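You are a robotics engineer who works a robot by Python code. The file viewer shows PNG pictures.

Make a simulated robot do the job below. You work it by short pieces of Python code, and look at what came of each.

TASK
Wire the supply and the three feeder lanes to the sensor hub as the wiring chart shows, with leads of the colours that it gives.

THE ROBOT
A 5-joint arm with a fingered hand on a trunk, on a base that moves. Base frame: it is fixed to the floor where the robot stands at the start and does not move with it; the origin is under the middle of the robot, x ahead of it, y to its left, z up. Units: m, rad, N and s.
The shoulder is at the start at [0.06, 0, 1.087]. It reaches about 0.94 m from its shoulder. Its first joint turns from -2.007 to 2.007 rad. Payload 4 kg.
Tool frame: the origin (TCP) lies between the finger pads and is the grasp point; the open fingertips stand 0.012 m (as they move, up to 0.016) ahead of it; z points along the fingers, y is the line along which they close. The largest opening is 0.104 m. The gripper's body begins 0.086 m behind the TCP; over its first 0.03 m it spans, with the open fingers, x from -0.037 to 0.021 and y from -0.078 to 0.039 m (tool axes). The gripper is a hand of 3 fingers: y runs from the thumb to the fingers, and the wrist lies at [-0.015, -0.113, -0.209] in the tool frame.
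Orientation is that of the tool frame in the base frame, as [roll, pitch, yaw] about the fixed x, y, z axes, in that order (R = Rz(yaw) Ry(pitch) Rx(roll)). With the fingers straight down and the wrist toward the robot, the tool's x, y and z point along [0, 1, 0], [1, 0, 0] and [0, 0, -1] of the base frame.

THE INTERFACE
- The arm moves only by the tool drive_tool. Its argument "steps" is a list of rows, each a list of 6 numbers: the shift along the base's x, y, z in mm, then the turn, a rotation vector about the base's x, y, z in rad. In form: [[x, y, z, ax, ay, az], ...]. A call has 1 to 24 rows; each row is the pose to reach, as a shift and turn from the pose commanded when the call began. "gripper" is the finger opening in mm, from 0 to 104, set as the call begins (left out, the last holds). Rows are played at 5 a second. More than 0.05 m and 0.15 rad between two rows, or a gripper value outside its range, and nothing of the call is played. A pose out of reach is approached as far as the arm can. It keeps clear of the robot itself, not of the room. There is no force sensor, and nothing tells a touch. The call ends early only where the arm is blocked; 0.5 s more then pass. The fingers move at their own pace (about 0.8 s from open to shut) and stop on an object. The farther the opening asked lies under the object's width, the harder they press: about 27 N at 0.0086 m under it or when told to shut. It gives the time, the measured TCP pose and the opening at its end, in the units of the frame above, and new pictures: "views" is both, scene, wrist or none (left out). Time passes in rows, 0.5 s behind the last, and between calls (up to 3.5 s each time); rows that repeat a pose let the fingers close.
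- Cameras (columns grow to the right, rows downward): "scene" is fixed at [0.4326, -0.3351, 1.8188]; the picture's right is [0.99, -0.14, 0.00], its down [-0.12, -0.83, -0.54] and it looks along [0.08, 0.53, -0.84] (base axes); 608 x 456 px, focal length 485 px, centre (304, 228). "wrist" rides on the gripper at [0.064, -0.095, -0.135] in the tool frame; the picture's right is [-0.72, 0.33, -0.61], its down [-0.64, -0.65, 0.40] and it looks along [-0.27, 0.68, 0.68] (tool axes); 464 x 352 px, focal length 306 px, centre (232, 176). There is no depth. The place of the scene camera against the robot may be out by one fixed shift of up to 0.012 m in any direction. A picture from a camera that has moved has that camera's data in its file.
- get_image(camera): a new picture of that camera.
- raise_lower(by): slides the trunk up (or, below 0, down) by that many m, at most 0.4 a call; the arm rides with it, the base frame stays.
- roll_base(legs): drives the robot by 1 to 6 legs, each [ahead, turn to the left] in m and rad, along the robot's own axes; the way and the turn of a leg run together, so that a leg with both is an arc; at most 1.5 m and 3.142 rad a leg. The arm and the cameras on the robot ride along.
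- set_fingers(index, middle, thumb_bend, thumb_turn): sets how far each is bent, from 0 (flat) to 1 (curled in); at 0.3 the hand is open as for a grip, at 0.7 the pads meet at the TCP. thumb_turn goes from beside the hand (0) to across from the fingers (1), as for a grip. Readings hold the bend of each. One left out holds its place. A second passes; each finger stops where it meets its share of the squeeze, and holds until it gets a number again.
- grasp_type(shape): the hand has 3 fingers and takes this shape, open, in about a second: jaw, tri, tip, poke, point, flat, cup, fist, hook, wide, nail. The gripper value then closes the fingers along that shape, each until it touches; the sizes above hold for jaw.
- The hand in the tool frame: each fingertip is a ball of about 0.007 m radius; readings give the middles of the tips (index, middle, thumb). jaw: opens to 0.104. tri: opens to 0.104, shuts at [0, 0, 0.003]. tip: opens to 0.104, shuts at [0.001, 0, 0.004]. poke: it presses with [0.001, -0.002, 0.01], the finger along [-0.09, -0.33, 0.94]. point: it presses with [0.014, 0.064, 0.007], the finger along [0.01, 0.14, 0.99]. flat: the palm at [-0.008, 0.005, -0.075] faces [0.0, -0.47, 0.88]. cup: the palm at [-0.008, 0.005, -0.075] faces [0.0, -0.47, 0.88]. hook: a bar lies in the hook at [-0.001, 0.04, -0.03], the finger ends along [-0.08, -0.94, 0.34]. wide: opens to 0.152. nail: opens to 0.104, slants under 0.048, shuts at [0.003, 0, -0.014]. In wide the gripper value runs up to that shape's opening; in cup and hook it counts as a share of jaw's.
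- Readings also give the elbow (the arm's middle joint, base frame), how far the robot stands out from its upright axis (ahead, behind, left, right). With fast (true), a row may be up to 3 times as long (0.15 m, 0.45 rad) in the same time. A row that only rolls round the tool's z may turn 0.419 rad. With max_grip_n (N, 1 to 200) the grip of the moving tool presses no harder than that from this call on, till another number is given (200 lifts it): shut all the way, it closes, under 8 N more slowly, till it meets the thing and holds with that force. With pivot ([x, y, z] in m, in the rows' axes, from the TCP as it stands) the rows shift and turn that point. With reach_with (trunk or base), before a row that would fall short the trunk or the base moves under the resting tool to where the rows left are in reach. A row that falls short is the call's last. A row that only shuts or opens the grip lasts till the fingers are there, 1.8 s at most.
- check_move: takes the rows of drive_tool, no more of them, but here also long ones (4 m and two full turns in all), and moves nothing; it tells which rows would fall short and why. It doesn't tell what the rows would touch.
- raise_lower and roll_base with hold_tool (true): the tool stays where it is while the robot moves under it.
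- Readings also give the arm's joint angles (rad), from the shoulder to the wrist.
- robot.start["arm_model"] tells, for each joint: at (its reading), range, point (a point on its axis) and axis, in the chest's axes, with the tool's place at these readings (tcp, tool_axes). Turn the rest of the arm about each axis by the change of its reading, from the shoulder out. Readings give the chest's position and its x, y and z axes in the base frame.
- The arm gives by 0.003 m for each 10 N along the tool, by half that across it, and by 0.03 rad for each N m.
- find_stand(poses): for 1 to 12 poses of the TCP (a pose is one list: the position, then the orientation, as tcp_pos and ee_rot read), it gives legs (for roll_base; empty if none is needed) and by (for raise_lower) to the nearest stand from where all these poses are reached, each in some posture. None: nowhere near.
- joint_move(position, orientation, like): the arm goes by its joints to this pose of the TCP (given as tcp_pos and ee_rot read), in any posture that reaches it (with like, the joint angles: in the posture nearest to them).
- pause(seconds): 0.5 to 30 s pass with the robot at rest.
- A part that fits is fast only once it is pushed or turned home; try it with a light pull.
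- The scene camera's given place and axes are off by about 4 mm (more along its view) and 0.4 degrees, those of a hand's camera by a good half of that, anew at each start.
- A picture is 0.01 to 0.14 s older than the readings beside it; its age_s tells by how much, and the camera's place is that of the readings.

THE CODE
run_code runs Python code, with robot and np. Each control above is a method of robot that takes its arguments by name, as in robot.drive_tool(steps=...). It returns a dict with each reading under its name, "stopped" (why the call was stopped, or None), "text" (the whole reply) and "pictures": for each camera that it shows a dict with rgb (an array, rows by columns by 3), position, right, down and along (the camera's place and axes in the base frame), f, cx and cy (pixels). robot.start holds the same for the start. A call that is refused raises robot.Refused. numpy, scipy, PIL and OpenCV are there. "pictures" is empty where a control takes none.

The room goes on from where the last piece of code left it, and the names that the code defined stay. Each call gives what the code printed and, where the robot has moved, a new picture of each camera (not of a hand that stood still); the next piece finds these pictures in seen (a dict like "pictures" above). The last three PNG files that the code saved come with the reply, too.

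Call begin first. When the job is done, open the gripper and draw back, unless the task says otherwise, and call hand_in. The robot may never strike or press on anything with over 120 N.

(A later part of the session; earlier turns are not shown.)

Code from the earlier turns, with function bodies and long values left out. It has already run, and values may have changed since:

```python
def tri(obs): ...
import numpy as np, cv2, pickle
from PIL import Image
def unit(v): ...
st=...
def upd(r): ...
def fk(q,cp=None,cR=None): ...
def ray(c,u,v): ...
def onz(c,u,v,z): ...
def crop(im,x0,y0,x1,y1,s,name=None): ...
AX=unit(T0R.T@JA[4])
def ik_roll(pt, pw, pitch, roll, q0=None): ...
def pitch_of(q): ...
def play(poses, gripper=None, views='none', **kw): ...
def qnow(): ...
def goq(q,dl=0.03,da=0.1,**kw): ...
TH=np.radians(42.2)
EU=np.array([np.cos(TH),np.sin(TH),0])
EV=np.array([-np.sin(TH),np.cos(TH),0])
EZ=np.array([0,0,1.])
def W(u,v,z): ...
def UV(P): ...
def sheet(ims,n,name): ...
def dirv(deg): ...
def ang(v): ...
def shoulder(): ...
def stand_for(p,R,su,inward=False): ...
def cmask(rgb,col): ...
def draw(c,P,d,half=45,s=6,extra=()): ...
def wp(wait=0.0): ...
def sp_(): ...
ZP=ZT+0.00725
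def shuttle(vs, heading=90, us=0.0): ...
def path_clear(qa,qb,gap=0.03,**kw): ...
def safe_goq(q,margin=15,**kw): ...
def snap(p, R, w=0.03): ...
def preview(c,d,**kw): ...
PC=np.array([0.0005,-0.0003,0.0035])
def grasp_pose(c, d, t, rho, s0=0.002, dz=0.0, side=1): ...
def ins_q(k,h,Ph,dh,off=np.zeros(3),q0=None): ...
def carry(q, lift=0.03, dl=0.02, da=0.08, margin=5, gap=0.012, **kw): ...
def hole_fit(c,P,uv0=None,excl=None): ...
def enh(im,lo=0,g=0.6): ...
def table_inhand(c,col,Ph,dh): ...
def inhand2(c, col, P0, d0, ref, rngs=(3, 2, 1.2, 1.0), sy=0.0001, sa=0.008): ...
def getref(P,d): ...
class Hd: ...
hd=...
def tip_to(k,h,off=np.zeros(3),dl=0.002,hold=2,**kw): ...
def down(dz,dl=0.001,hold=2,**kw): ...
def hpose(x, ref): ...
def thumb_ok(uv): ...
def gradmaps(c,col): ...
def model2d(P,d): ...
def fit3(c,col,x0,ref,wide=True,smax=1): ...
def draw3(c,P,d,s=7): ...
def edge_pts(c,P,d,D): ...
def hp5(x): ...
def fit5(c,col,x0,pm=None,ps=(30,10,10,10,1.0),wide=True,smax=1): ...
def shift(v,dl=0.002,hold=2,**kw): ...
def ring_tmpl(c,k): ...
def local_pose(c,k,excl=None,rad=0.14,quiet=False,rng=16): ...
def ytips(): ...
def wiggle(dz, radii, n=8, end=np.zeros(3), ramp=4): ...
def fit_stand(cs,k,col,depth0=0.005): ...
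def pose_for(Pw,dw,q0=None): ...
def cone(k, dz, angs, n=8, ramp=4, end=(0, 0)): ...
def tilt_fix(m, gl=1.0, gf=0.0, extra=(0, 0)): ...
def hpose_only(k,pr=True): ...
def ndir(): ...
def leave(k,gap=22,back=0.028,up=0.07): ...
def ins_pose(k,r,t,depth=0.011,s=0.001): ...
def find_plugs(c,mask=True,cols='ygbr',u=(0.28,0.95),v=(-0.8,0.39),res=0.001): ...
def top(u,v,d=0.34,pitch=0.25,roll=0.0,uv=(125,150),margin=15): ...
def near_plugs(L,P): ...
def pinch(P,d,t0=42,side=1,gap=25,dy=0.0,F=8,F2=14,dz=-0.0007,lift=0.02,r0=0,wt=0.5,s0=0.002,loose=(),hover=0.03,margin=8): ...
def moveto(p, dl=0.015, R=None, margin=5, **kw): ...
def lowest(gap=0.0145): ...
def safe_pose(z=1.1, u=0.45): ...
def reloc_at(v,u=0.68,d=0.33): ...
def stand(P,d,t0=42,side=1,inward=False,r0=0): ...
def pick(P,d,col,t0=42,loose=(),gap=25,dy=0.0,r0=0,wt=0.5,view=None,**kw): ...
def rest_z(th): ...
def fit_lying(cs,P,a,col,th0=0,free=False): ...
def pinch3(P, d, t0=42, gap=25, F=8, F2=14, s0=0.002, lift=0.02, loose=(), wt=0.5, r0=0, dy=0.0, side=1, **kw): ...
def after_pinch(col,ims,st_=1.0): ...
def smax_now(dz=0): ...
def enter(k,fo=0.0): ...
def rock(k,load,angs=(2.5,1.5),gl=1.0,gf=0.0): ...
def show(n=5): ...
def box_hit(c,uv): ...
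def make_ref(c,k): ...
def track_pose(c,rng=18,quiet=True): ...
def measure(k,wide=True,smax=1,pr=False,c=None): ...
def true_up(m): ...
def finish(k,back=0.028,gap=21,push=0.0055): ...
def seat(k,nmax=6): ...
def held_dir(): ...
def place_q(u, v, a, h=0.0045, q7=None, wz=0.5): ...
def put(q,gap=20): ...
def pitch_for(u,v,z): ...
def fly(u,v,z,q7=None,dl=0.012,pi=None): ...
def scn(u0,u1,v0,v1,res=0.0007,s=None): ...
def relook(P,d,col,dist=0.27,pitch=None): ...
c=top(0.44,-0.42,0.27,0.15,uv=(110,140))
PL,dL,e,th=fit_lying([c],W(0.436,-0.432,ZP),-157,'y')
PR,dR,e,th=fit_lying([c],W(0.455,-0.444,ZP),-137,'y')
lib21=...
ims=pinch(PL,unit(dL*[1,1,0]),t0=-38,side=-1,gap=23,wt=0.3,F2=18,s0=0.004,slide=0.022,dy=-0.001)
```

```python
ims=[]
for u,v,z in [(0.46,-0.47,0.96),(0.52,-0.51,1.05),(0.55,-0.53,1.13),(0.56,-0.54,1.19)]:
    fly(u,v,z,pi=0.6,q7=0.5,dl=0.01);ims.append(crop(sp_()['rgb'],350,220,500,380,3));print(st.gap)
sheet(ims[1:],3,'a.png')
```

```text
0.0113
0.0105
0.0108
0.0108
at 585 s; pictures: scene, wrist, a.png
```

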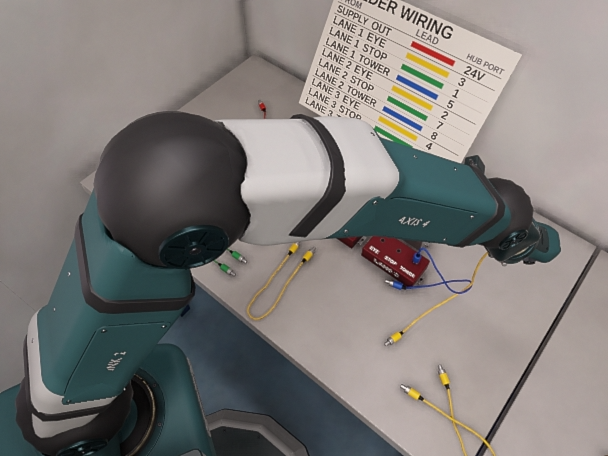

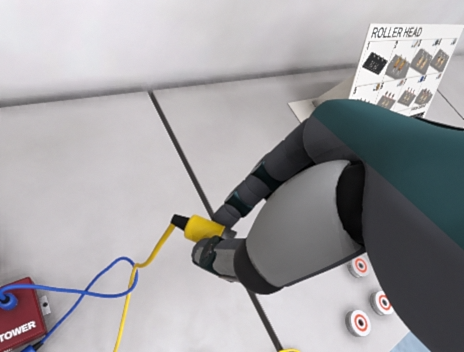

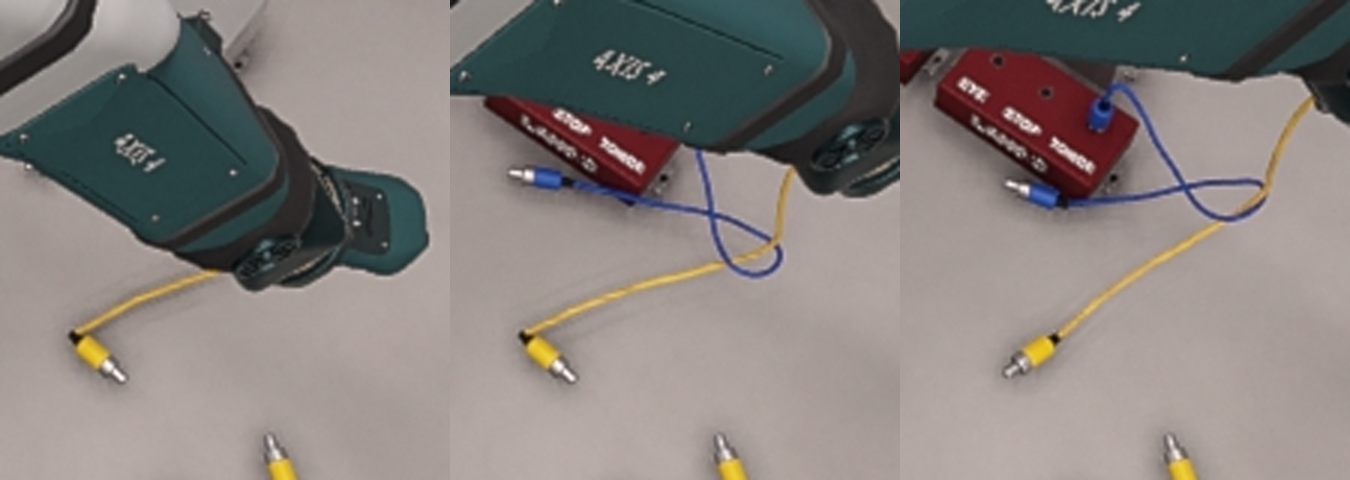

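```python
ims=[]
for u,v,z in [(0.57,-0.53,1.24),(0.57,-0.52,1.29),(0.57,-0.51,1.33)]:
    fly(u,v,z,pi=0.75,q7=0.5,dl=0.006);ims.append(crop(sp_()['rgb'],370,200,520,360,3));print(st.gap)
sheet(ims,3,'a.png')
```

```text
0.0108
0.0108
0.0108
at 592 s; pictures: scene, wrist, a.png
```

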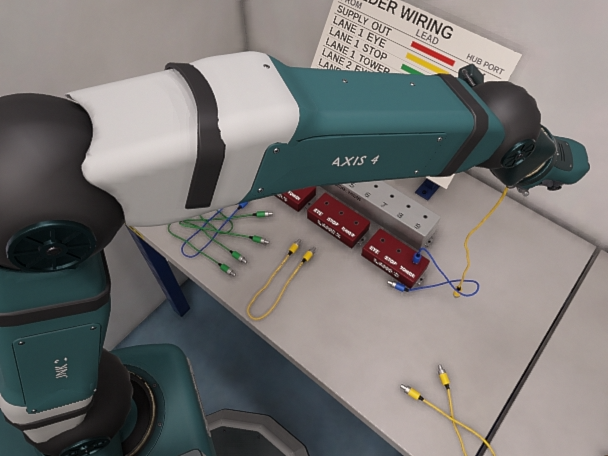

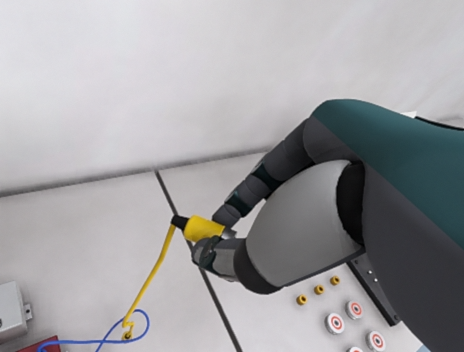

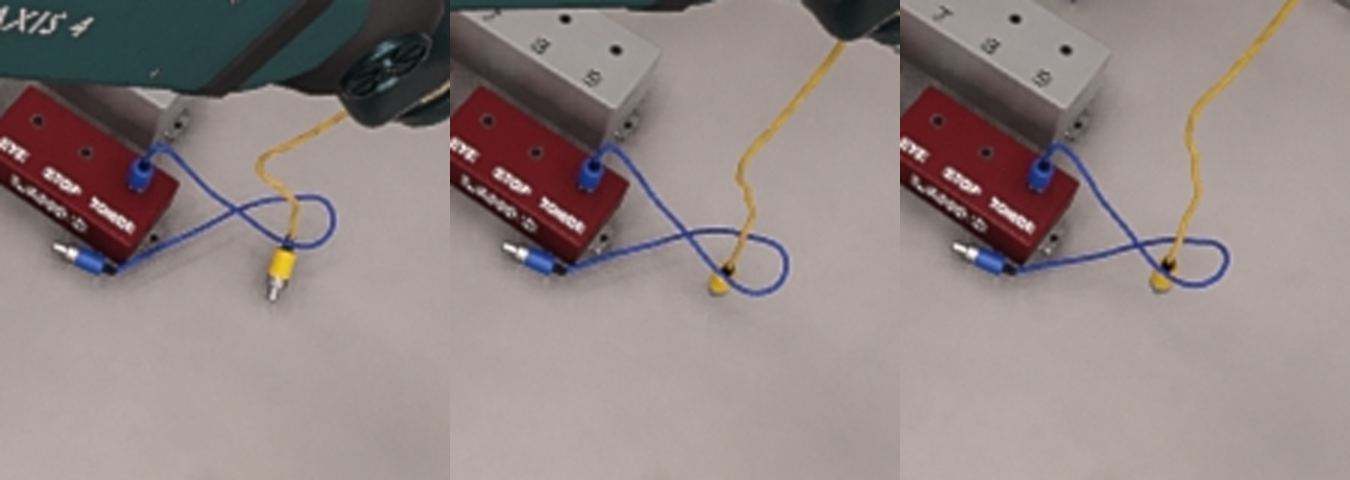

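```python
ims=[]
for u,v,z in [(0.61,-0.54,1.34),(0.61,-0.54,1.38),(0.61,-0.54,1.42)]:
    fly(u,v,z,pi=1.1,q7=0.5,dl=0.006);ims.append(crop(sp_()['rgb'],370,180,520,340,3));print(st.gap)
sheet(ims,3,'a.png')
```

```text
0.0108
0.0108
0.0112
at 602 s; pictures: scene, wrist, a.png
```

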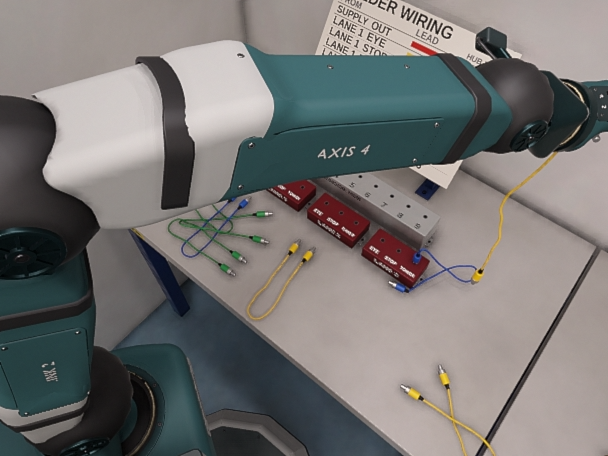

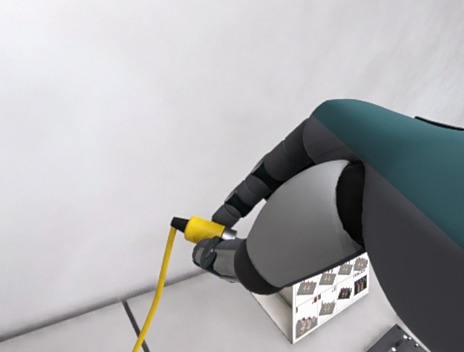

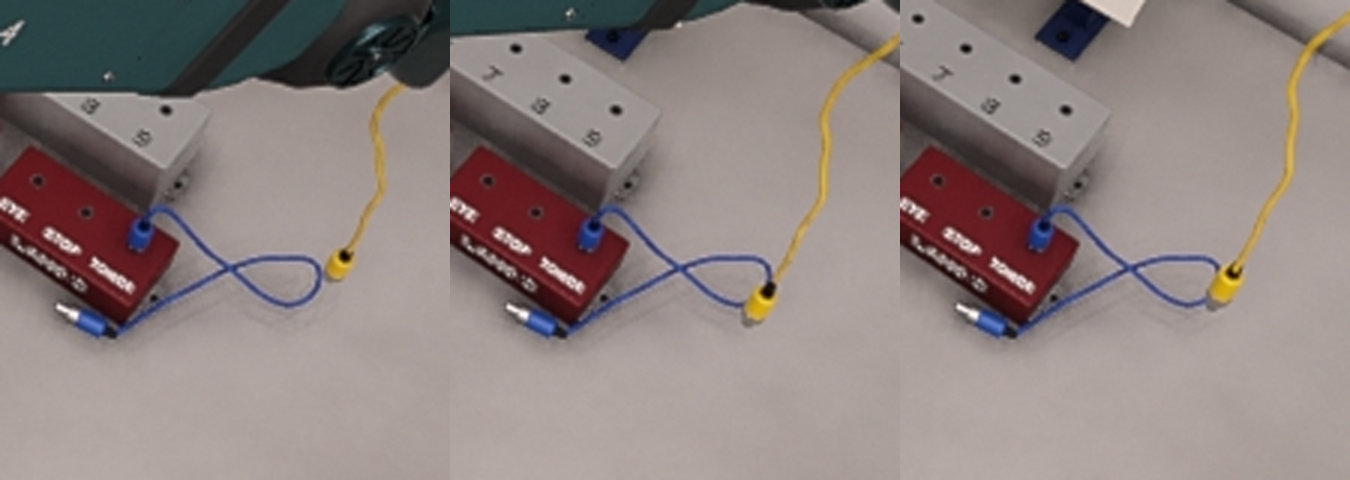

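```python
def hang_len(uv,s):
    o,dd=ray(s,*uv);T=st.Cp+st.CR@(PC-0.02*held_dir());tt=((T-o)[:2]@dd[:2])/(dd[:2]@dd[:2]);X=o+tt*dd;print('hanging',UV(X),'exit',UV(T));return st.Cp[2]-X[2]
upd(robot.pause(seconds=4));s1=sp_()
m=cmask(s1['rgb'],'y')>0.3;m[:200]=0;m[:,:440]=0;m[330:]=0
b=cv2.morphologyEx(m.astype(np.uint8),cv2.MORPH_OPEN,np.ones((5,5),np.uint8));yy,xx=np.nonzero(b);uv=(xx.mean()+.5,yy.mean()+.5);print(uv)
Lh=hang_len(uv,s1);print(Lh)
q=place_q(0.53,-0.655,-154)
```

```text
(np.float64(491.32608695652175), np.float64(256.32608695652175))
hanging [ 0.628  -0.5273  1.0723] exit [ 0.628  -0.5272  1.4162]
0.3477448601334918
place drop 15.2 e 0.004 pitch 82 q7 0.40 (6.6, 'thumb', 'table')
at 610 s; pictures: scene, wrist
```

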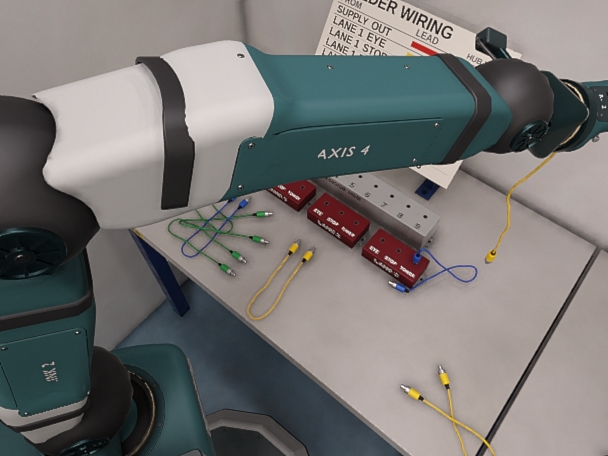

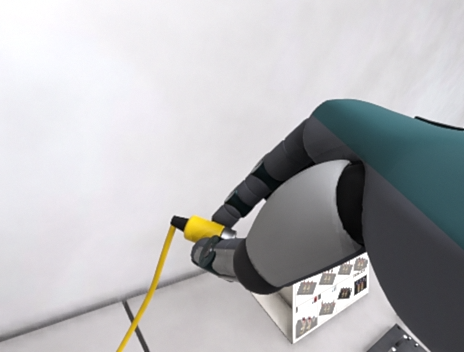

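```python
q=place_q(0.54,-0.64,-158)
fly(0.76,-0.47,1.36,pi=1.3,q7=0.5);fly(0.76,-0.47,1.245,pi=1.2);upd(robot.pause(seconds=3))
fly(0.71,-0.535,1.18,pi=1.05);fly(0.66,-0.60,1.11,pi=1.0);fly(0.62,-0.65,1.02,pi=0.95);fly(0.56,-0.65,0.93,pi=pitch_of(q),q7=q[4])
put(q);safe_pose();s1=sp_();L=find_plugs(s1)
```

```text
place drop 8.2 e 0.003 pitch 56 q7 0.64 (16.4, 'thumb', 'table')
0 y U 0.5475 V -0.6388 ang -140.6 err 0.14
1 y U 0.4662 V -0.5861 ang 51.8 err 0.14
2 y U 0.4047 V -0.5551 ang 97.0 err 0.13
3 y U 0.8029 V -0.4830 ang 113.0 err 0.19
4 y U 0.5072 V -0.2031 ang 1.9 err 0.18
5 y U 0.5018 V -0.1658 ang 6.1 err 0.17
6 g U 0.4680 V -0.0843 ang -65.2 err 0.13
7 g U 0.3665 V -0.0810 ang -84.7 err 0.12
8 g U 0.4064 V -0.0778 ang -85.6 err 0.13
9 g U 0.5254 V -0.0433 ang -46.2 err 0.13
10 g U 0.4475 V 0.1659 ang 102.0 err 0.18
11 b U 0.5774 V -0.4101 ang 99.0 err 0.15
12 b U 0.5170 V 0.0093 ang 156.0 err 0.18
at 643 s; pictures: scene, wrist
```

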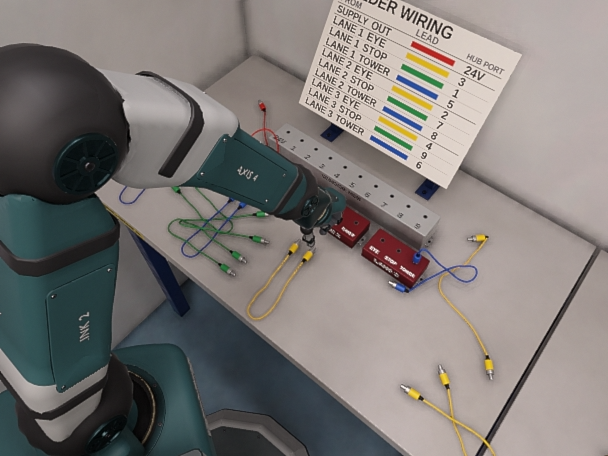

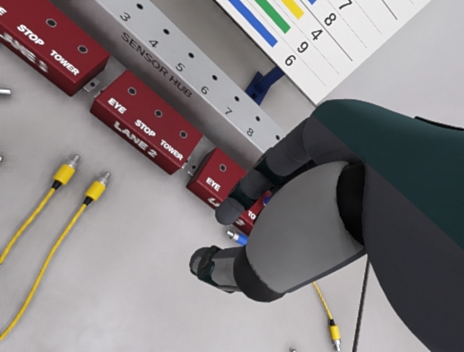

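```python
LS=L;P,d=L[6][1:3];reloc_at(-0.1)
P,d,c=relook(P,d,'g');d=unit(d*[1,1,0])
ims=pinch(P,d,t0=0,side=-1,gap=25,wt=0.1,F2=18,s0=0.0,dz=0.0005,loose=near_plugs(L,P));sheet(ims,3,'a.png')
ims=[]
for u,v,z in [(0.45,-0.05,0.97),(0.41,0.03,1.07),(0.39,0.09,1.15)]:
    fly(u,v,z,pi=0.6,dl=0.012);ims.append(crop(sp_()['rgb'],140,150,300,300,3));print(st.gap)
sheet(ims,3,'b.png')
```

```text
reloc holes [['H2', 'H3', 'H4', 'H5', '1E', '1S', '1T', '2E', '2S', '3S']] shift UV [-0.3033 -0.8248 -0.9098] rot [ 0.5273  1.1197 -2.092 ] cost 3.1
relook U 0.4678 V -0.0838 ang -69.4 tilt -5.3 err 0.11
t,rho [-0.3 -0. ] q [ 0.71  1.02  2.07 -0.6   0.01] e 0.0000 [(0.5, 'tips', 'table'), (12.5, 'fing', 'table'), (18.0, 'thumb', 'table')]
closed gap 10.8 held up 1.5 1.2 [ 0.0014  0.0098  0.0036  0.0004 -0.0139  0.0028]
lifted gap 7.9 [ 0.0011  0.0086  0.0035 -0.0001 -0.0133  0.003 ]
0.008
0.0086
0.0086
at 664 s; pictures: scene, wrist, a.png, b.png
```

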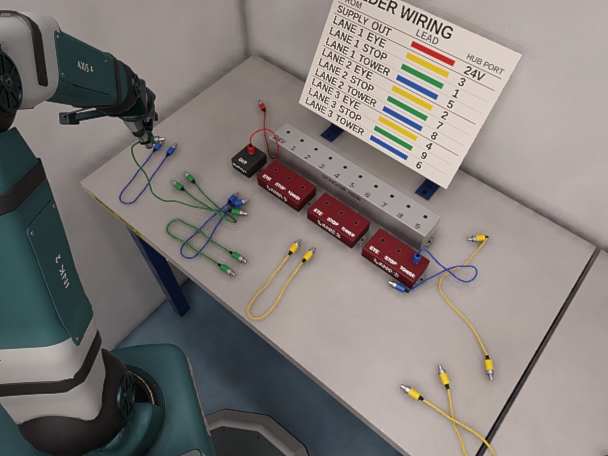

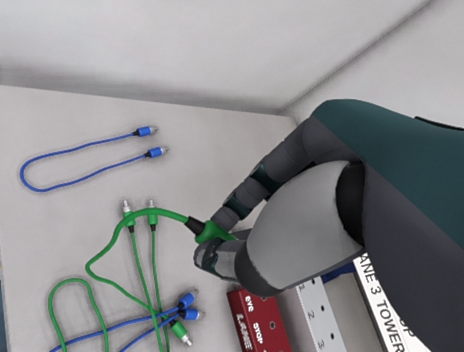

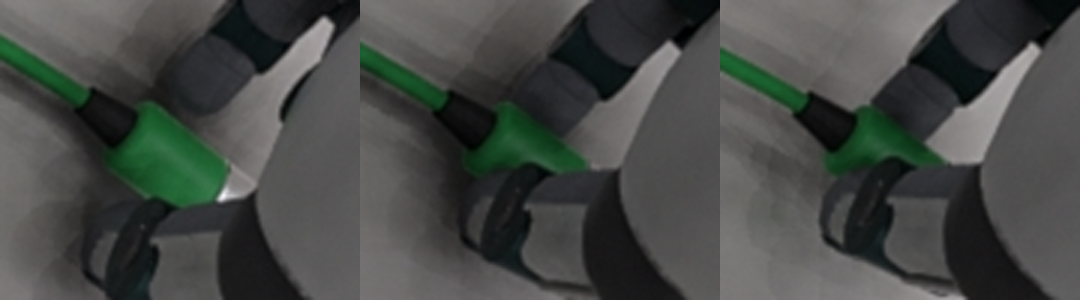

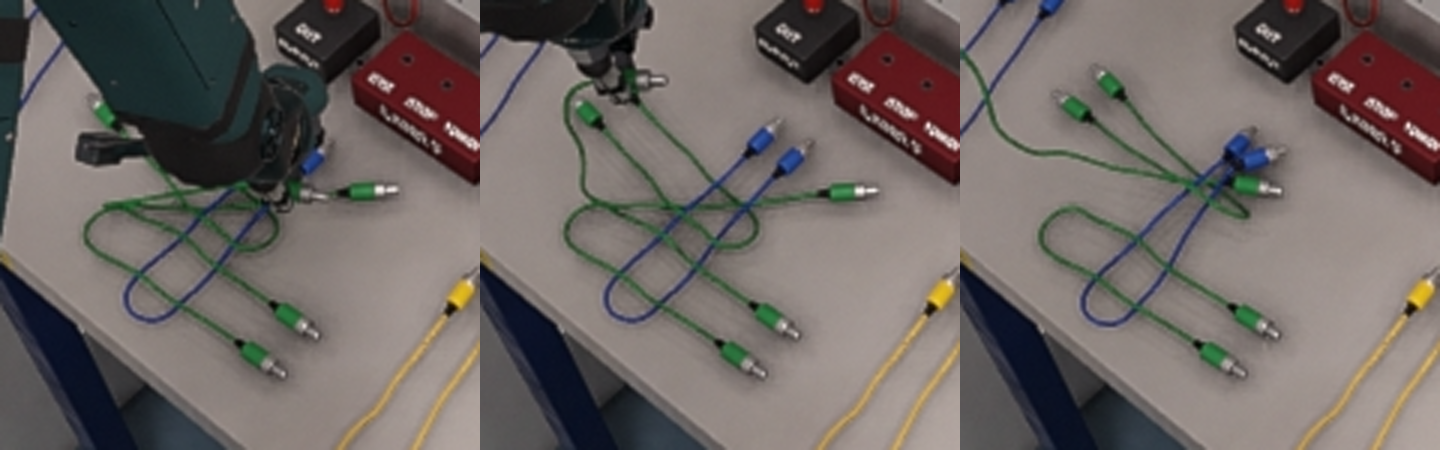

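```python
ims=[]
for u,v,z in [(0.41,0.09,1.20),(0.43,0.08,1.25),(0.44,0.07,1.30)]:
    fly(u,v,z,pi=0.7,dl=0.007);ims.append(crop(sp_()['rgb'],140,130,290,290,3));print(st.gap)
sheet(ims,3,'a.png')
```

```text
0.0086
0.0086
0.0081
at 671 s; pictures: scene, wrist, a.png
```

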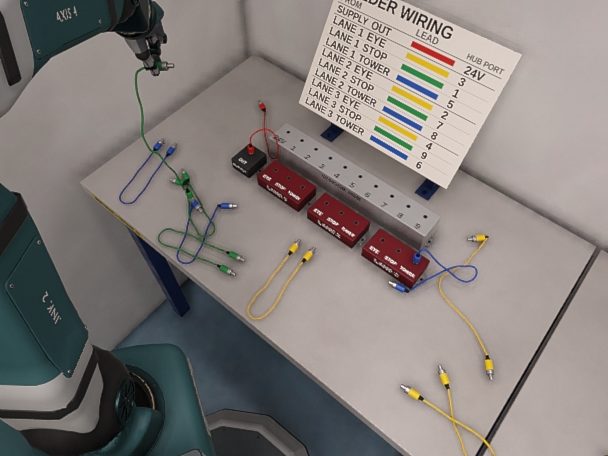

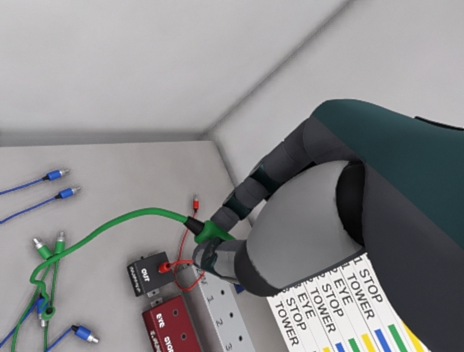

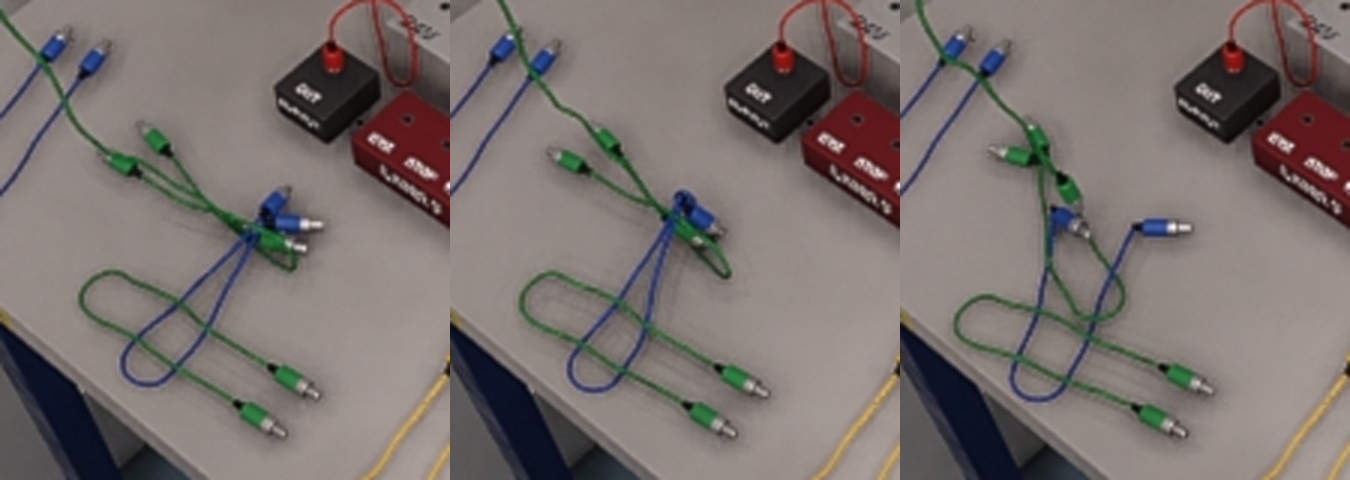

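```python
fly(0.45,0.05,1.37,pi=1.0);fly(0.50,-0.45,1.37,pi=1.1,dl=0.018);shuttle(-0.40)
fly(0.53,-0.235,1.36,pi=1.05,q7=-2.2,dl=0.012);upd(robot.pause(seconds=3))
q=place_q(0.425,-0.335,62);print(st.gap)
```

```text
Traceback (most recent call last):
  File "code91", line 2, in <module>
    fly(0.45,0.05,1.37,pi=1.0);fly(0.50,-0.45,1.37,pi=1.1,dl=0.018);shuttle(-0.40)
                               ~~~^^^^^^^^^^^^^^^^^^^^^^^^^^^^^^^^^
AssertionError: (np.float64(0.0018635945626958308), array([ 0.7989, -0.2942,  2.2584,  0.1457,  0.0094]), 10, 28)
at 678 s; pictures: scene, wrist
```

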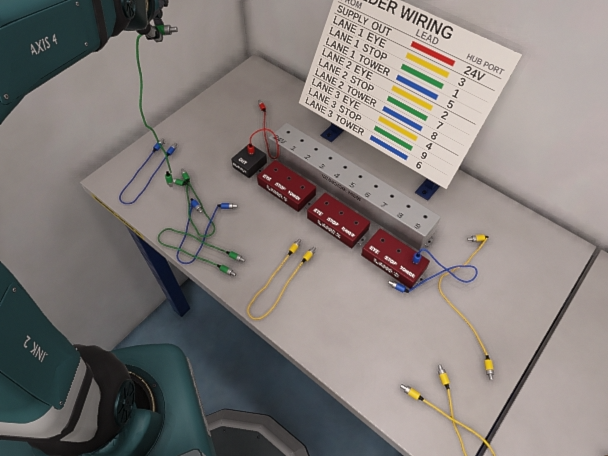

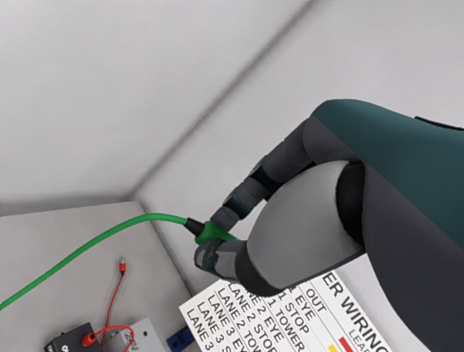

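```python
fly(0.54,-0.08,1.37,pi=1.1,dl=0.015);fly(0.55,-0.45,1.37,pi=1.1,dl=0.018);shuttle(-0.40)
fly(0.54,-0.225,1.36,pi=1.05,q7=-2.2,dl=0.012);upd(robot.pause(seconds=3))
q=place_q(0.425,-0.335,62);print(st.gap)
```

```text
shoulder [-0.0001 -0.4014  1.2861] heading 90.0
place drop 15.9 e 0.013 pitch -1 q7 -2.41 (7.9, 'fing', 'table')
0.0082
at 704 s; pictures: scene, wrist
```

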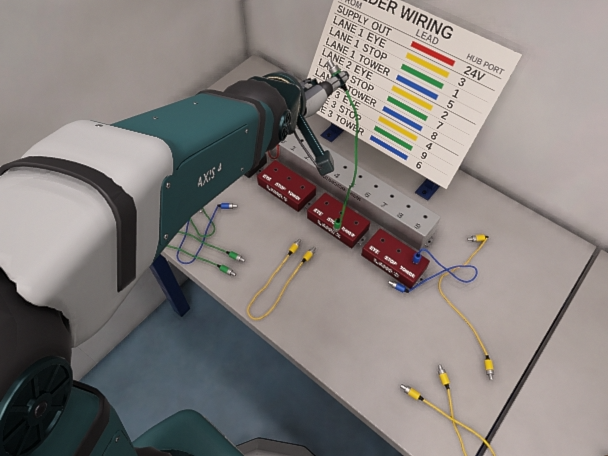

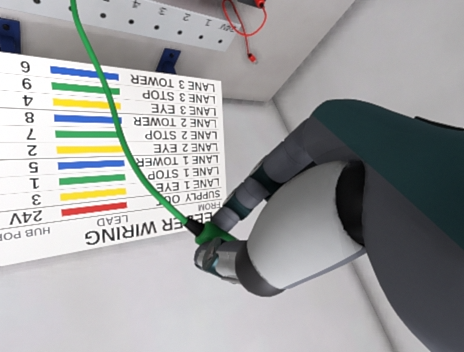

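```python
s1=sp_();X=onz(s1,337,226,st.Cp[2]-0.37);off=UV(X-st.Cp);print(UV(X),off)
u0,v0=0.55-off[0],-0.245-off[1]
fly(u0,v0,1.262,pi=1.0);upd(robot.pause(seconds=2))
a=np.radians(240)
fly(u0+0.09*np.cos(a),v0+0.09*np.sin(a),1.215,pi=0.85,dl=0.01)
fly(u0+0.235*np.cos(a),v0+0.235*np.sin(a),1.17,pi=0.75,dl=0.01);s1=sp_()
fly(0.42,-0.41,1.05,pi=0.35,q7=-2.3);fly(0.42,-0.35,0.94,pi=0.05,q7=q[4])
put(q);c=top(0.50,-0.36,0.38,0.2,uv=(135,150));L=find_plugs(c)
```

```text
[ 0.548  -0.2472  0.99  ] [ 0.008  -0.0222 -0.37  ]
Traceback (most recent call last):
  File "code93", line 7, in <module>
    fly(u0+0.235*np.cos(a),v0+0.235*np.sin(a),1.17,pi=0.75,dl=0.01);s1=sp_()
    ~~~^^^^^^^^^^^^^^^^^^^^^^^^^^^^^^^^^^^^^^^^^^^^^^^^^^^^^^^^^^^^
AssertionError: (np.float64(0.0022814625302302874), array([ 1.4879,  0.036 ,  2.5456, -0.2009, -2.1988]), 13, 16)
at 715 s; pictures: scene, wrist
```

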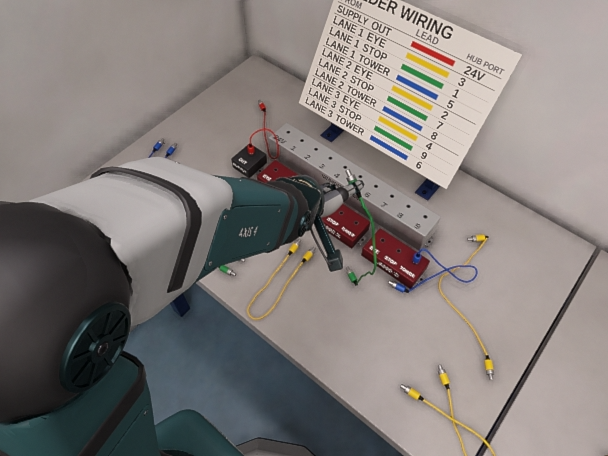

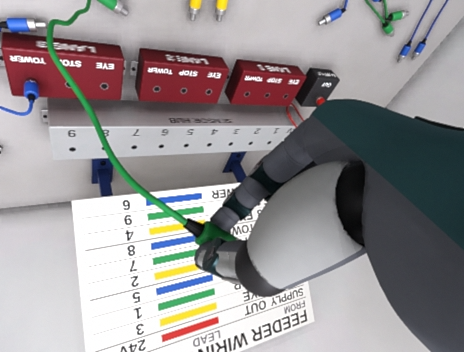

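```python
s1=sp_();L=find_plugs(s1,cols='g',v=(-0.45,-0.15))
fly(0.45,-0.38,1.15,pi=0.45,dl=0.01)
fly(0.42,-0.41,1.05,pi=0.25,q7=-2.3);fly(0.42,-0.35,0.94,pi=0.05,q7=q[4])
put(q);c=top(0.50,-0.36,0.38,0.2,uv=(135,150));L=find_plugs(c)
```

```text
0 g U 0.5296 V -0.3152 ang 62.8 err 0.18
0 y U 0.4046 V -0.5553 ang 95.4 err 0.12
1 y U 0.8010 V -0.4813 ang 125.1 err 0.16
2 g U 0.4249 V -0.3388 ang 49.5 err 0.14
3 g U 0.5073 V -0.3384 ang 47.8 err 0.11
4 b U 0.5764 V -0.4097 ang 99.3 err 0.12
at 735 s; pictures: scene, wrist
```

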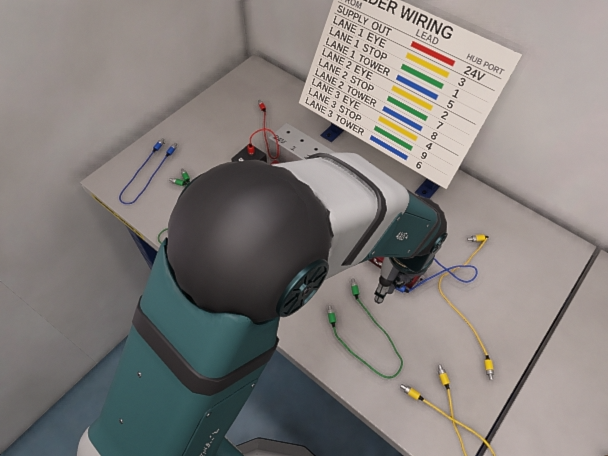

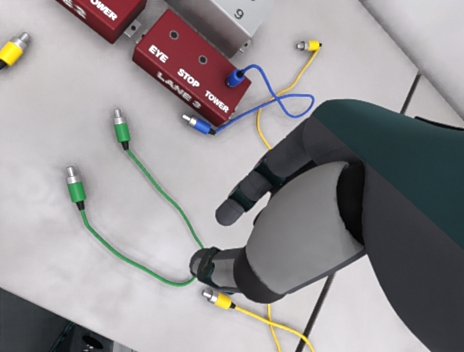

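```python
cA=c;s1=sp_()
Image.fromarray(np.hstack([crop(cA['rgb'],190,50,330,150,5),crop(s1['rgb'],390,230,490,310,6.25)])).save('a.png')
```

```text
at 735 s; pictures: a.png
```

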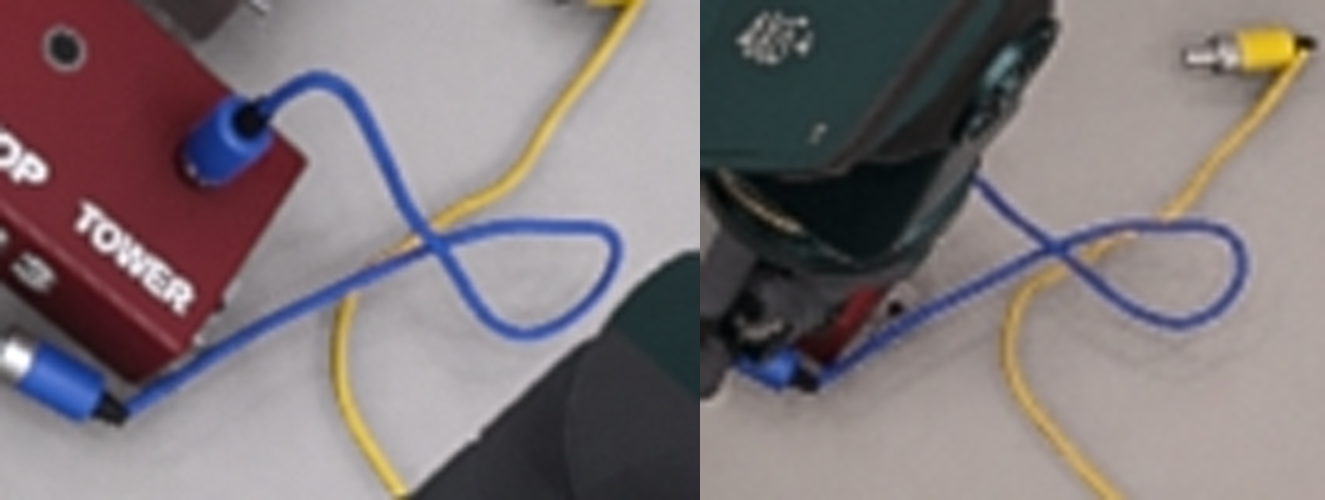

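```python
print(UV(tri([(cA,277.4,99.4),(s1,447,269.7)])[0]),UV(tri([(cA,313.6,99),(s1,477.2,270.8)])[0]))
PB,dB,c=relook(*L[4][1:3],'b')
r=upd(robot.grasp_type(shape='poke'));print(r['bend'],st.tips,st.gap)
TIP=st.tips[np.argmax(st.tips[:,2])].copy();print(TIP)
X=PB-0.003*dB;q,e=ik_roll(TIP,X+0.06*EZ,1.15,0.0,qnow());print(q,e);safe_goq(q,margin=10);c=wp(0.5)
```

```text
[ 0.6596 -0.4668  0.9014] [ 0.7077 -0.5175  0.8904]
relook U 0.5769 V -0.4093 ang 101.1 tilt -5.9 err 0.14
[0.7, 0.92, 1.0, 0.95] [[ 0.0017  0.0039  0.0038]
 [-0.0094 -0.003  -0.046 ]
 [ 0.0099  0.001  -0.0389]] 0.0003
[0.0017 0.0039 0.0038]
[ 1.6176  1.0901  2.0062 -1.1047 -0.    ] 1.7284226772981035e-11
Traceback (most recent call last):
  File "code96", line 6, in <module>
    X=PB-0.003*dB;q,e=ik_roll(TIP,X+0.06*EZ,1.15,0.0,qnow());print(q,e);safe_goq(q,margin=10);c=wp(0.5)
                                                                        ~~~~~~~~^^^^^^^^^^^^^
AssertionError: (8.9, 'tips', 'L3')
at 738 s; pictures: scene, wrist
```

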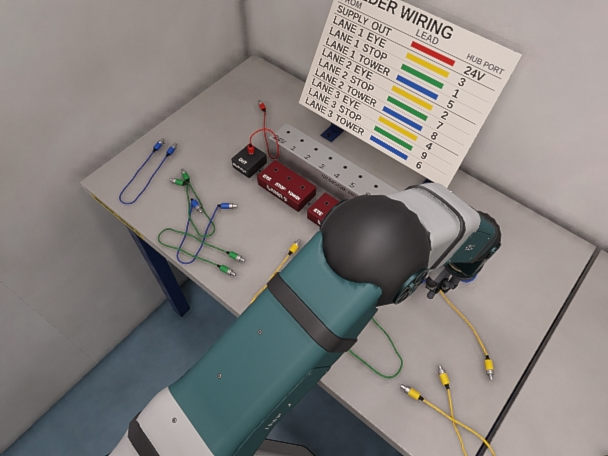

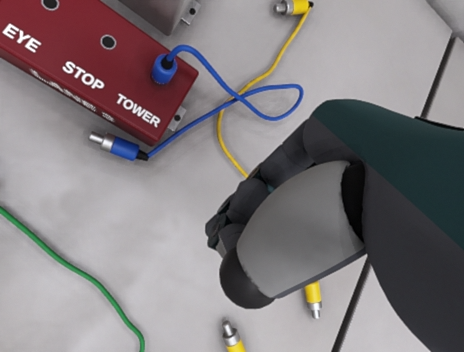

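```python
def tipline(Xs,pi,ro=0.0,dl=0.004,pt=None,hold=1):
    pt=TIP if pt is None else pt;q=qnow();P=[];X0=st.Cp+st.CR@pt
    for X1 in Xs:
        n=int(np.ceil(np.linalg.norm(X1-X0)/dl))
        for k in range(1,n+1):
            q,e=ik_roll(pt,X0+(X1-X0)*k/n,pi,ro,q);assert e<0.001;P.append(fk(q))
        X0=X1
    return play(P+[P[-1]]*hold)
print(path_clear(qnow(),q,gap=-0.006));goq(q)
Xc=X*[1,1,0]+EZ*0.8815-0.001*EU
tipline([Xc+0.006*EZ],1.15,dl=0.008);tipline([Xc],1.15,dl=0.002);print(st.err);c0=wp()
tipline([Xc+0.055*dirv(252)],1.15,dl=0.004);c1=wp();print(st.err)
tipline([Xc+0.055*dirv(252)+0.08*EZ],1.15,dl=0.012)
upd(robot.grasp_type(shape='tip'));play([(st.Cp,st.CR)]*2,gripper=25)
c=top(0.55,-0.43,0.30,0.25);L=find_plugs(c)
```

```text
(4.3, 'tips', 'L3')
[ 0.2049  0.0145 -0.8435  3.2177  0.6789 -1.7981]
[-0.4165  1.2801 -0.7435  0.2372 -0.4599  1.52  ]
0 y U 0.4603 V -0.5880 ang 115.5 err 0.18
1 b U 0.5760 V -0.4102 ang 99.9 err 0.12
at 754 s; pictures: scene, wrist
```

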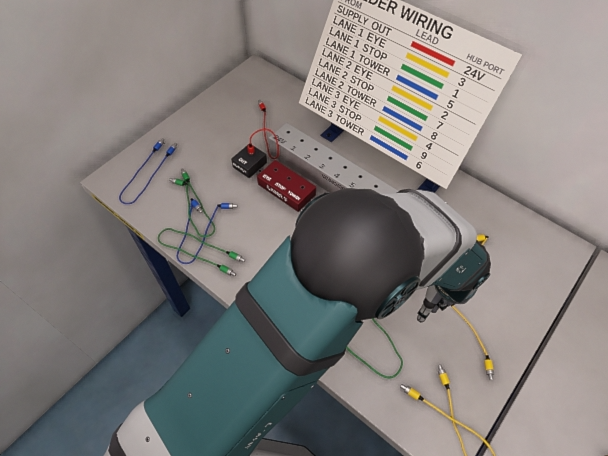

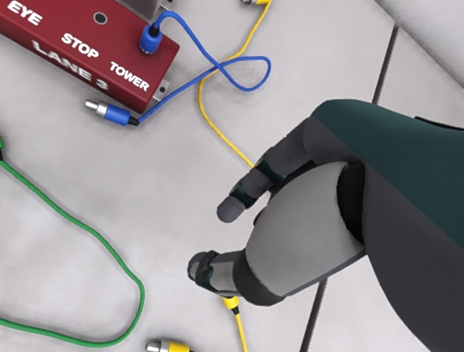

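```python
PB,dB=L[1][1:3];upd(robot.grasp_type(shape='poke'));X=PB-0.001*dB
q,e=ik_roll(TIP,X+0.06*EZ,1.15,0.0,qnow());print(path_clear(qnow(),q,gap=-0.006));goq(q)
Xc=X*[1,1,0]+EZ*0.8782+0.0005*EU
tipline([Xc+0.008*EZ],1.15,dl=0.008);tipline([Xc],1.15,dl=0.002);print(st.err);c0=wp()
tipline([Xc+0.055*dirv(255)],1.15,dl=0.004);c1=wp();print(st.err)
tipline([Xc+0.055*dirv(255)+0.08*EZ],1.15,dl=0.012)
upd(robot.grasp_type(shape='tip'));play([(st.Cp,st.CR)]*2,gripper=25)
c=top(0.55,-0.43,0.30,0.25);L=find_plugs(c)
sheet([crop(c_['rgb'],140,170,290,300,3) for c_ in (c0,c1)],2,'a.png')
```

```text
(21.7, 'tips', 'L3')
[-0.1421 -1.2398  2.2556  4.3345 -3.7962 -0.6887]
[-0.2543 -0.3235 -1.3413 -1.703  -1.2828  0.2013]
0 b U 0.5749 V -0.4080 ang 96.6 err 0.12
at 772 s; pictures: scene, wrist, a.png
```

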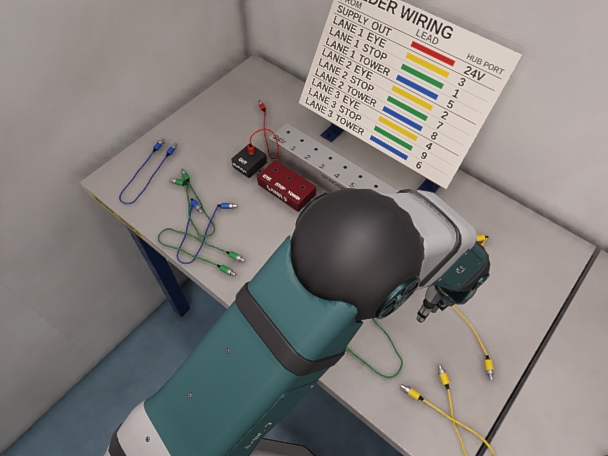

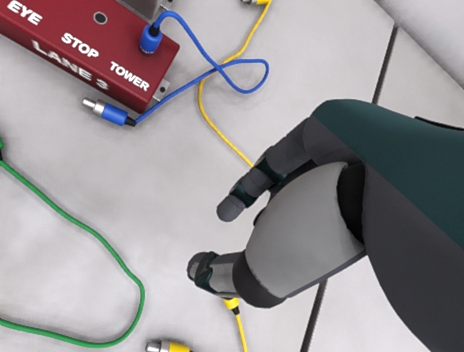

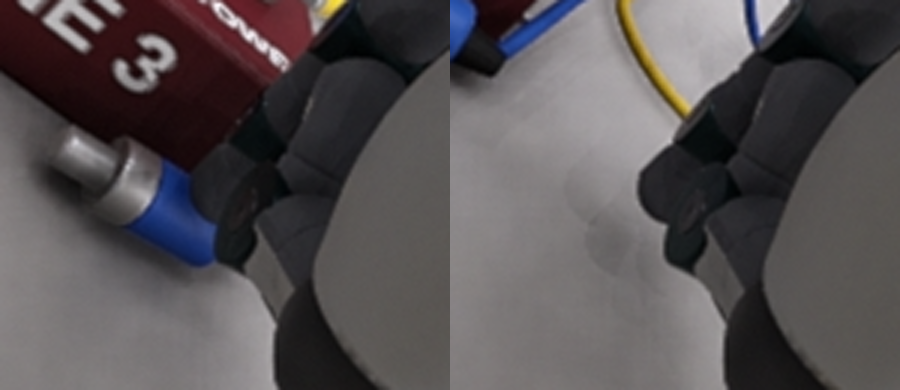

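```python
PB,dB=L[0][1:3];upd(robot.grasp_type(shape='poke'));X=(PB+0.043*dB)*[1,1,0]+EZ*0.8683-0.001*EU
q,e=ik_roll(TIP,X+0.07*EZ,1.15,0.0,qnow());print(path_clear(qnow(),q,gap=-0.006));goq(q)
tipline([X+0.008*EZ],1.15,dl=0.008);tipline([X],1.15,dl=0.002);print(st.err);c0=wp()
tipline([X+0.035*dirv(275)],1.15,dl=0.004);c1=wp()
tipline([X+0.035*dirv(275)+0.04*dirv(272)],1.15,dl=0.004);c2=wp();print(st.err)
X1=st.Cp+st.CR@TIP;tipline([X1+0.005*EV,X1+0.005*EV+0.09*EZ],1.15,dl=0.01)
upd(robot.grasp_type(shape='tip'));play([(st.Cp,st.CR)]*2,gripper=25)
c=top(0.55,-0.43,0.30,0.25);L=find_plugs(c)
```

```text
(30.9, 'tips', 'L3')
[ 0.0236  0.9502 -0.8439  1.0394  0.1688  0.2955]
[-1.1306 -0.2712 -0.9435 -0.3469  0.346   3.8612]
0 b U 0.5619 V -0.4609 ang 34.7 err 0.22
at 792 s; pictures: scene, wrist
```

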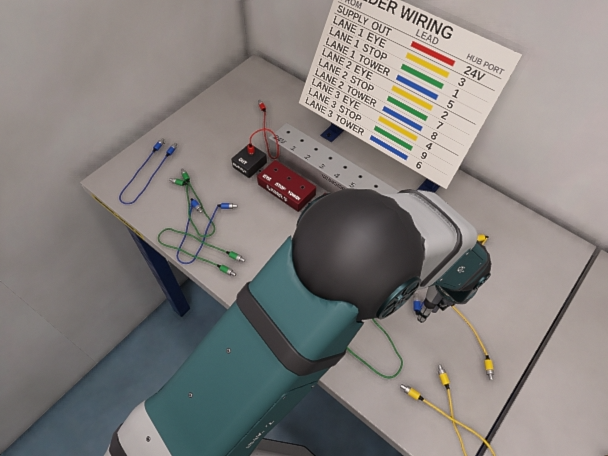

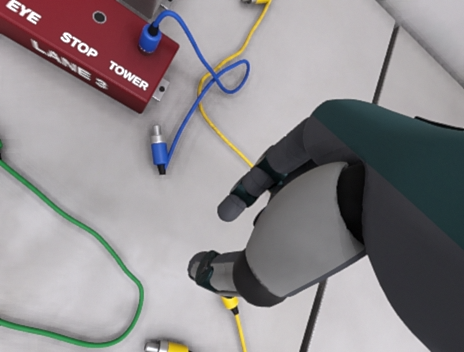

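```python
lib28 = r'''
def pickB(P,d,col,t0=48,loose=(),move=True,heading=None,dy=0.0,gap=25,slide=0.0,s0=0.001,tilt=None,r0=0,dist=0.27):
    d=unit(d*[1,1,0]);p,R=grasp_pose(P,d,t0,r0);r=ang(R@AX)
    if move:
        h=(90 if r>-14 else r+85) if heading is None else heading
        vs,_=stand_for(p,R,0.06*np.cos(np.radians(h)));vs=min(vs,0.035+0.06*np.sin(np.radians(h)));print('r %.0f stand %.3f'%(r,vs))
        if abs(vs-UV(shoulder())[1])>0.015 or abs(h-np.degrees(st.base[2]-TH))>4:
            safe_pose();shuttle(vs,h);reloc_at(float(np.clip(UV(P)[1],-0.27,0.0)) if getattr(hd,'rv',None) is None else hd.rv)
    P,d,cA=relook(P,d,col,dist);dh=unit(d*[1,1,0])
    q=preview(P,dh,t0=t0,r0=r0);qa,e=snap(fk(q)[0]+0.05*EZ,fk(q)[1]);safe_goq(qa,dl=0.04,da=0.13,gripper=gap,margin=8);safe_goq(q,margin=5);cB=wp(0.5)
    P1,d1,e,th=fit_lying([cA,cB],P,ang(d),col);print('two views',np.round(UV(P1-P)*1000,1),'ang %.1f tilt %.1f err %.2f'%(ang(d1),th,e))
    if e>0.22 or np.linalg.norm(P1-P)>0.004: P1,d1,th=P,d,np.degrees(np.arcsin(-d[2]));print('using top view')
    if tilt is not None: th=tilt
    if th<5: d1=unit(d1*[1,1,0]);P1=P1*[1,1,0]+ZP*EZ;th=0
    ims=pinch3(P1,d1,t0=t0,gap=gap,loose=loose,dy=dy,slide=slide,s0=s0,r0=r0);after_pinch(col,ims,1.5 if th==0 else 3)
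def approach(k,via=(),lift=0.05,h=0.012):
    moveto(st.Cp+lift*EZ,dl=0.012)
    for v in via: fly(*v,pi=pitch_of(qnow()))
    carry(ins_q(k,0.06,hd.P,hd.d),lift=0.02);hd.bias=np.zeros(3);hd.k=k
    tip_to(k,h,dl=0.008);hd.ps[0]=2;m=measure(k,pr=True);hd.ims=[m['im']];return m
'''
open('lib28.py','w').write(lib28);exec(lib28)
pickB(W(0.5073,-0.3384,ZP),dirv(47.8),'g',loose=[(W(0.4249,-0.3388,ZP),dirv(49.5))])
```

```text
r 2 stand -0.399
relook U 0.5064 V -0.3380 ang 48.0 tilt -1.5 err 0.13
two views [-0.3 -0.2  2.3] ang 48.2 tilt -3.3 err 0.15
t,rho [47.6  0.1] q [ 1.52  1.26  2.05 -1.17  1.07] e 0.0000 [(-0.7, 'tips', 'table'), (8.2, 'fing', 'table'), (10.6, 'thumb', 'table')]
closed gap 11.5 held up 0.1 1.3 [ 0.0005  0.0125  0.0037  0.0024 -0.0126  0.0031]
lifted gap 11.9 [ 0.0016  0.0115  0.0048  0.0007 -0.0124  0.0029]
in hand [49.2 -1.2  0.6 -1.9  1. ] sc 18 prior t 47.6 y 0.9
at 807 s; pictures: scene, wrist, a.png
```

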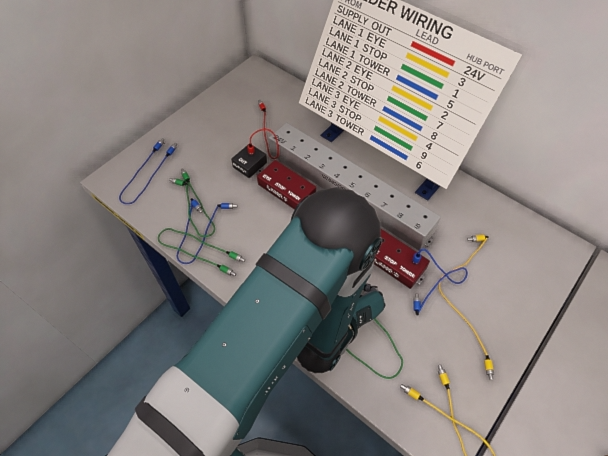

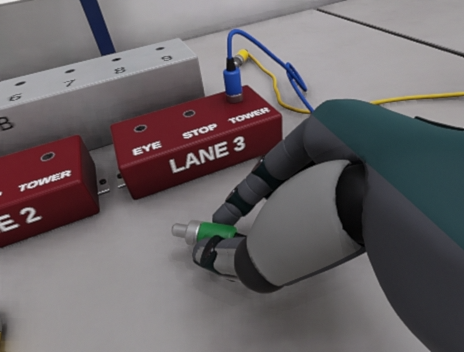

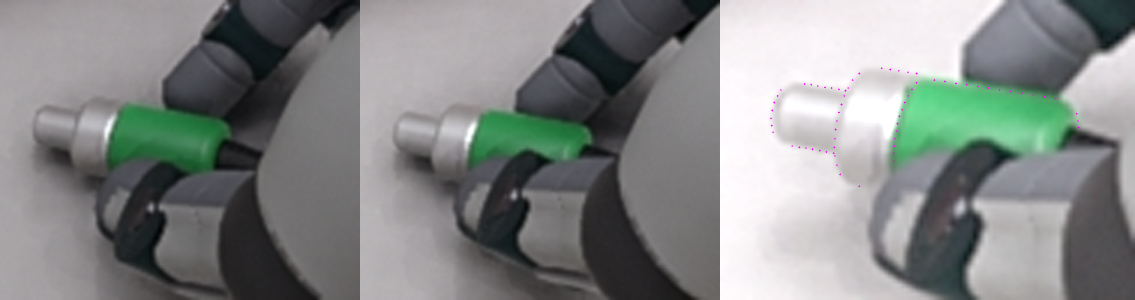

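```python
m=approach('3S');im0=m['im'];m=enter('3S');hd.ims=[im0]+hd.ims;show()
```

```text
holes [('2T', [-1.9, -0.1]), ('3E', [-1.2, 0.0]), ('3S', [-0.9, 0.2])] dUV [ 0.2 -0.1  0.5] rot [ 3.3  2.7 -2.4]
x [47.6 -1.1  0.4 -0.   1.1] sc 21 nh 3| fwd 0.1 left 1.4 up 12.34 | lean -0.2 2.7 | held 0.5
x [47.3 -1.2  0.4  0.2  1.1] sc 23 nh 3| fwd -0.0 left 0.2 up 3.80 | lean -0.2 0.4 | held 0.8
x [47.9 -1.4  0.4  0.7  1.2] sc 24 nh 3| fwd 0.4 left 0.1 up 1.97 | lean 0.6 0.5 | held 1.0
x [47.6 -1.1  0.7  0.4  1.1] sc 22 nh 30| fwd 0.0 left 0.1 up -0.93 | lean 0.2 0.4 | held 1.3
x [47.8 -1.1  1.  -1.   1.2] sc 22 nh 30| fwd -1.3 left 0.1 up -1.57 | lean -0.4 -0.8 | held 1.8
true up -2.03 load 0.8 gap 0.0105
at 821 s; pictures: scene, wrist, a.png
```

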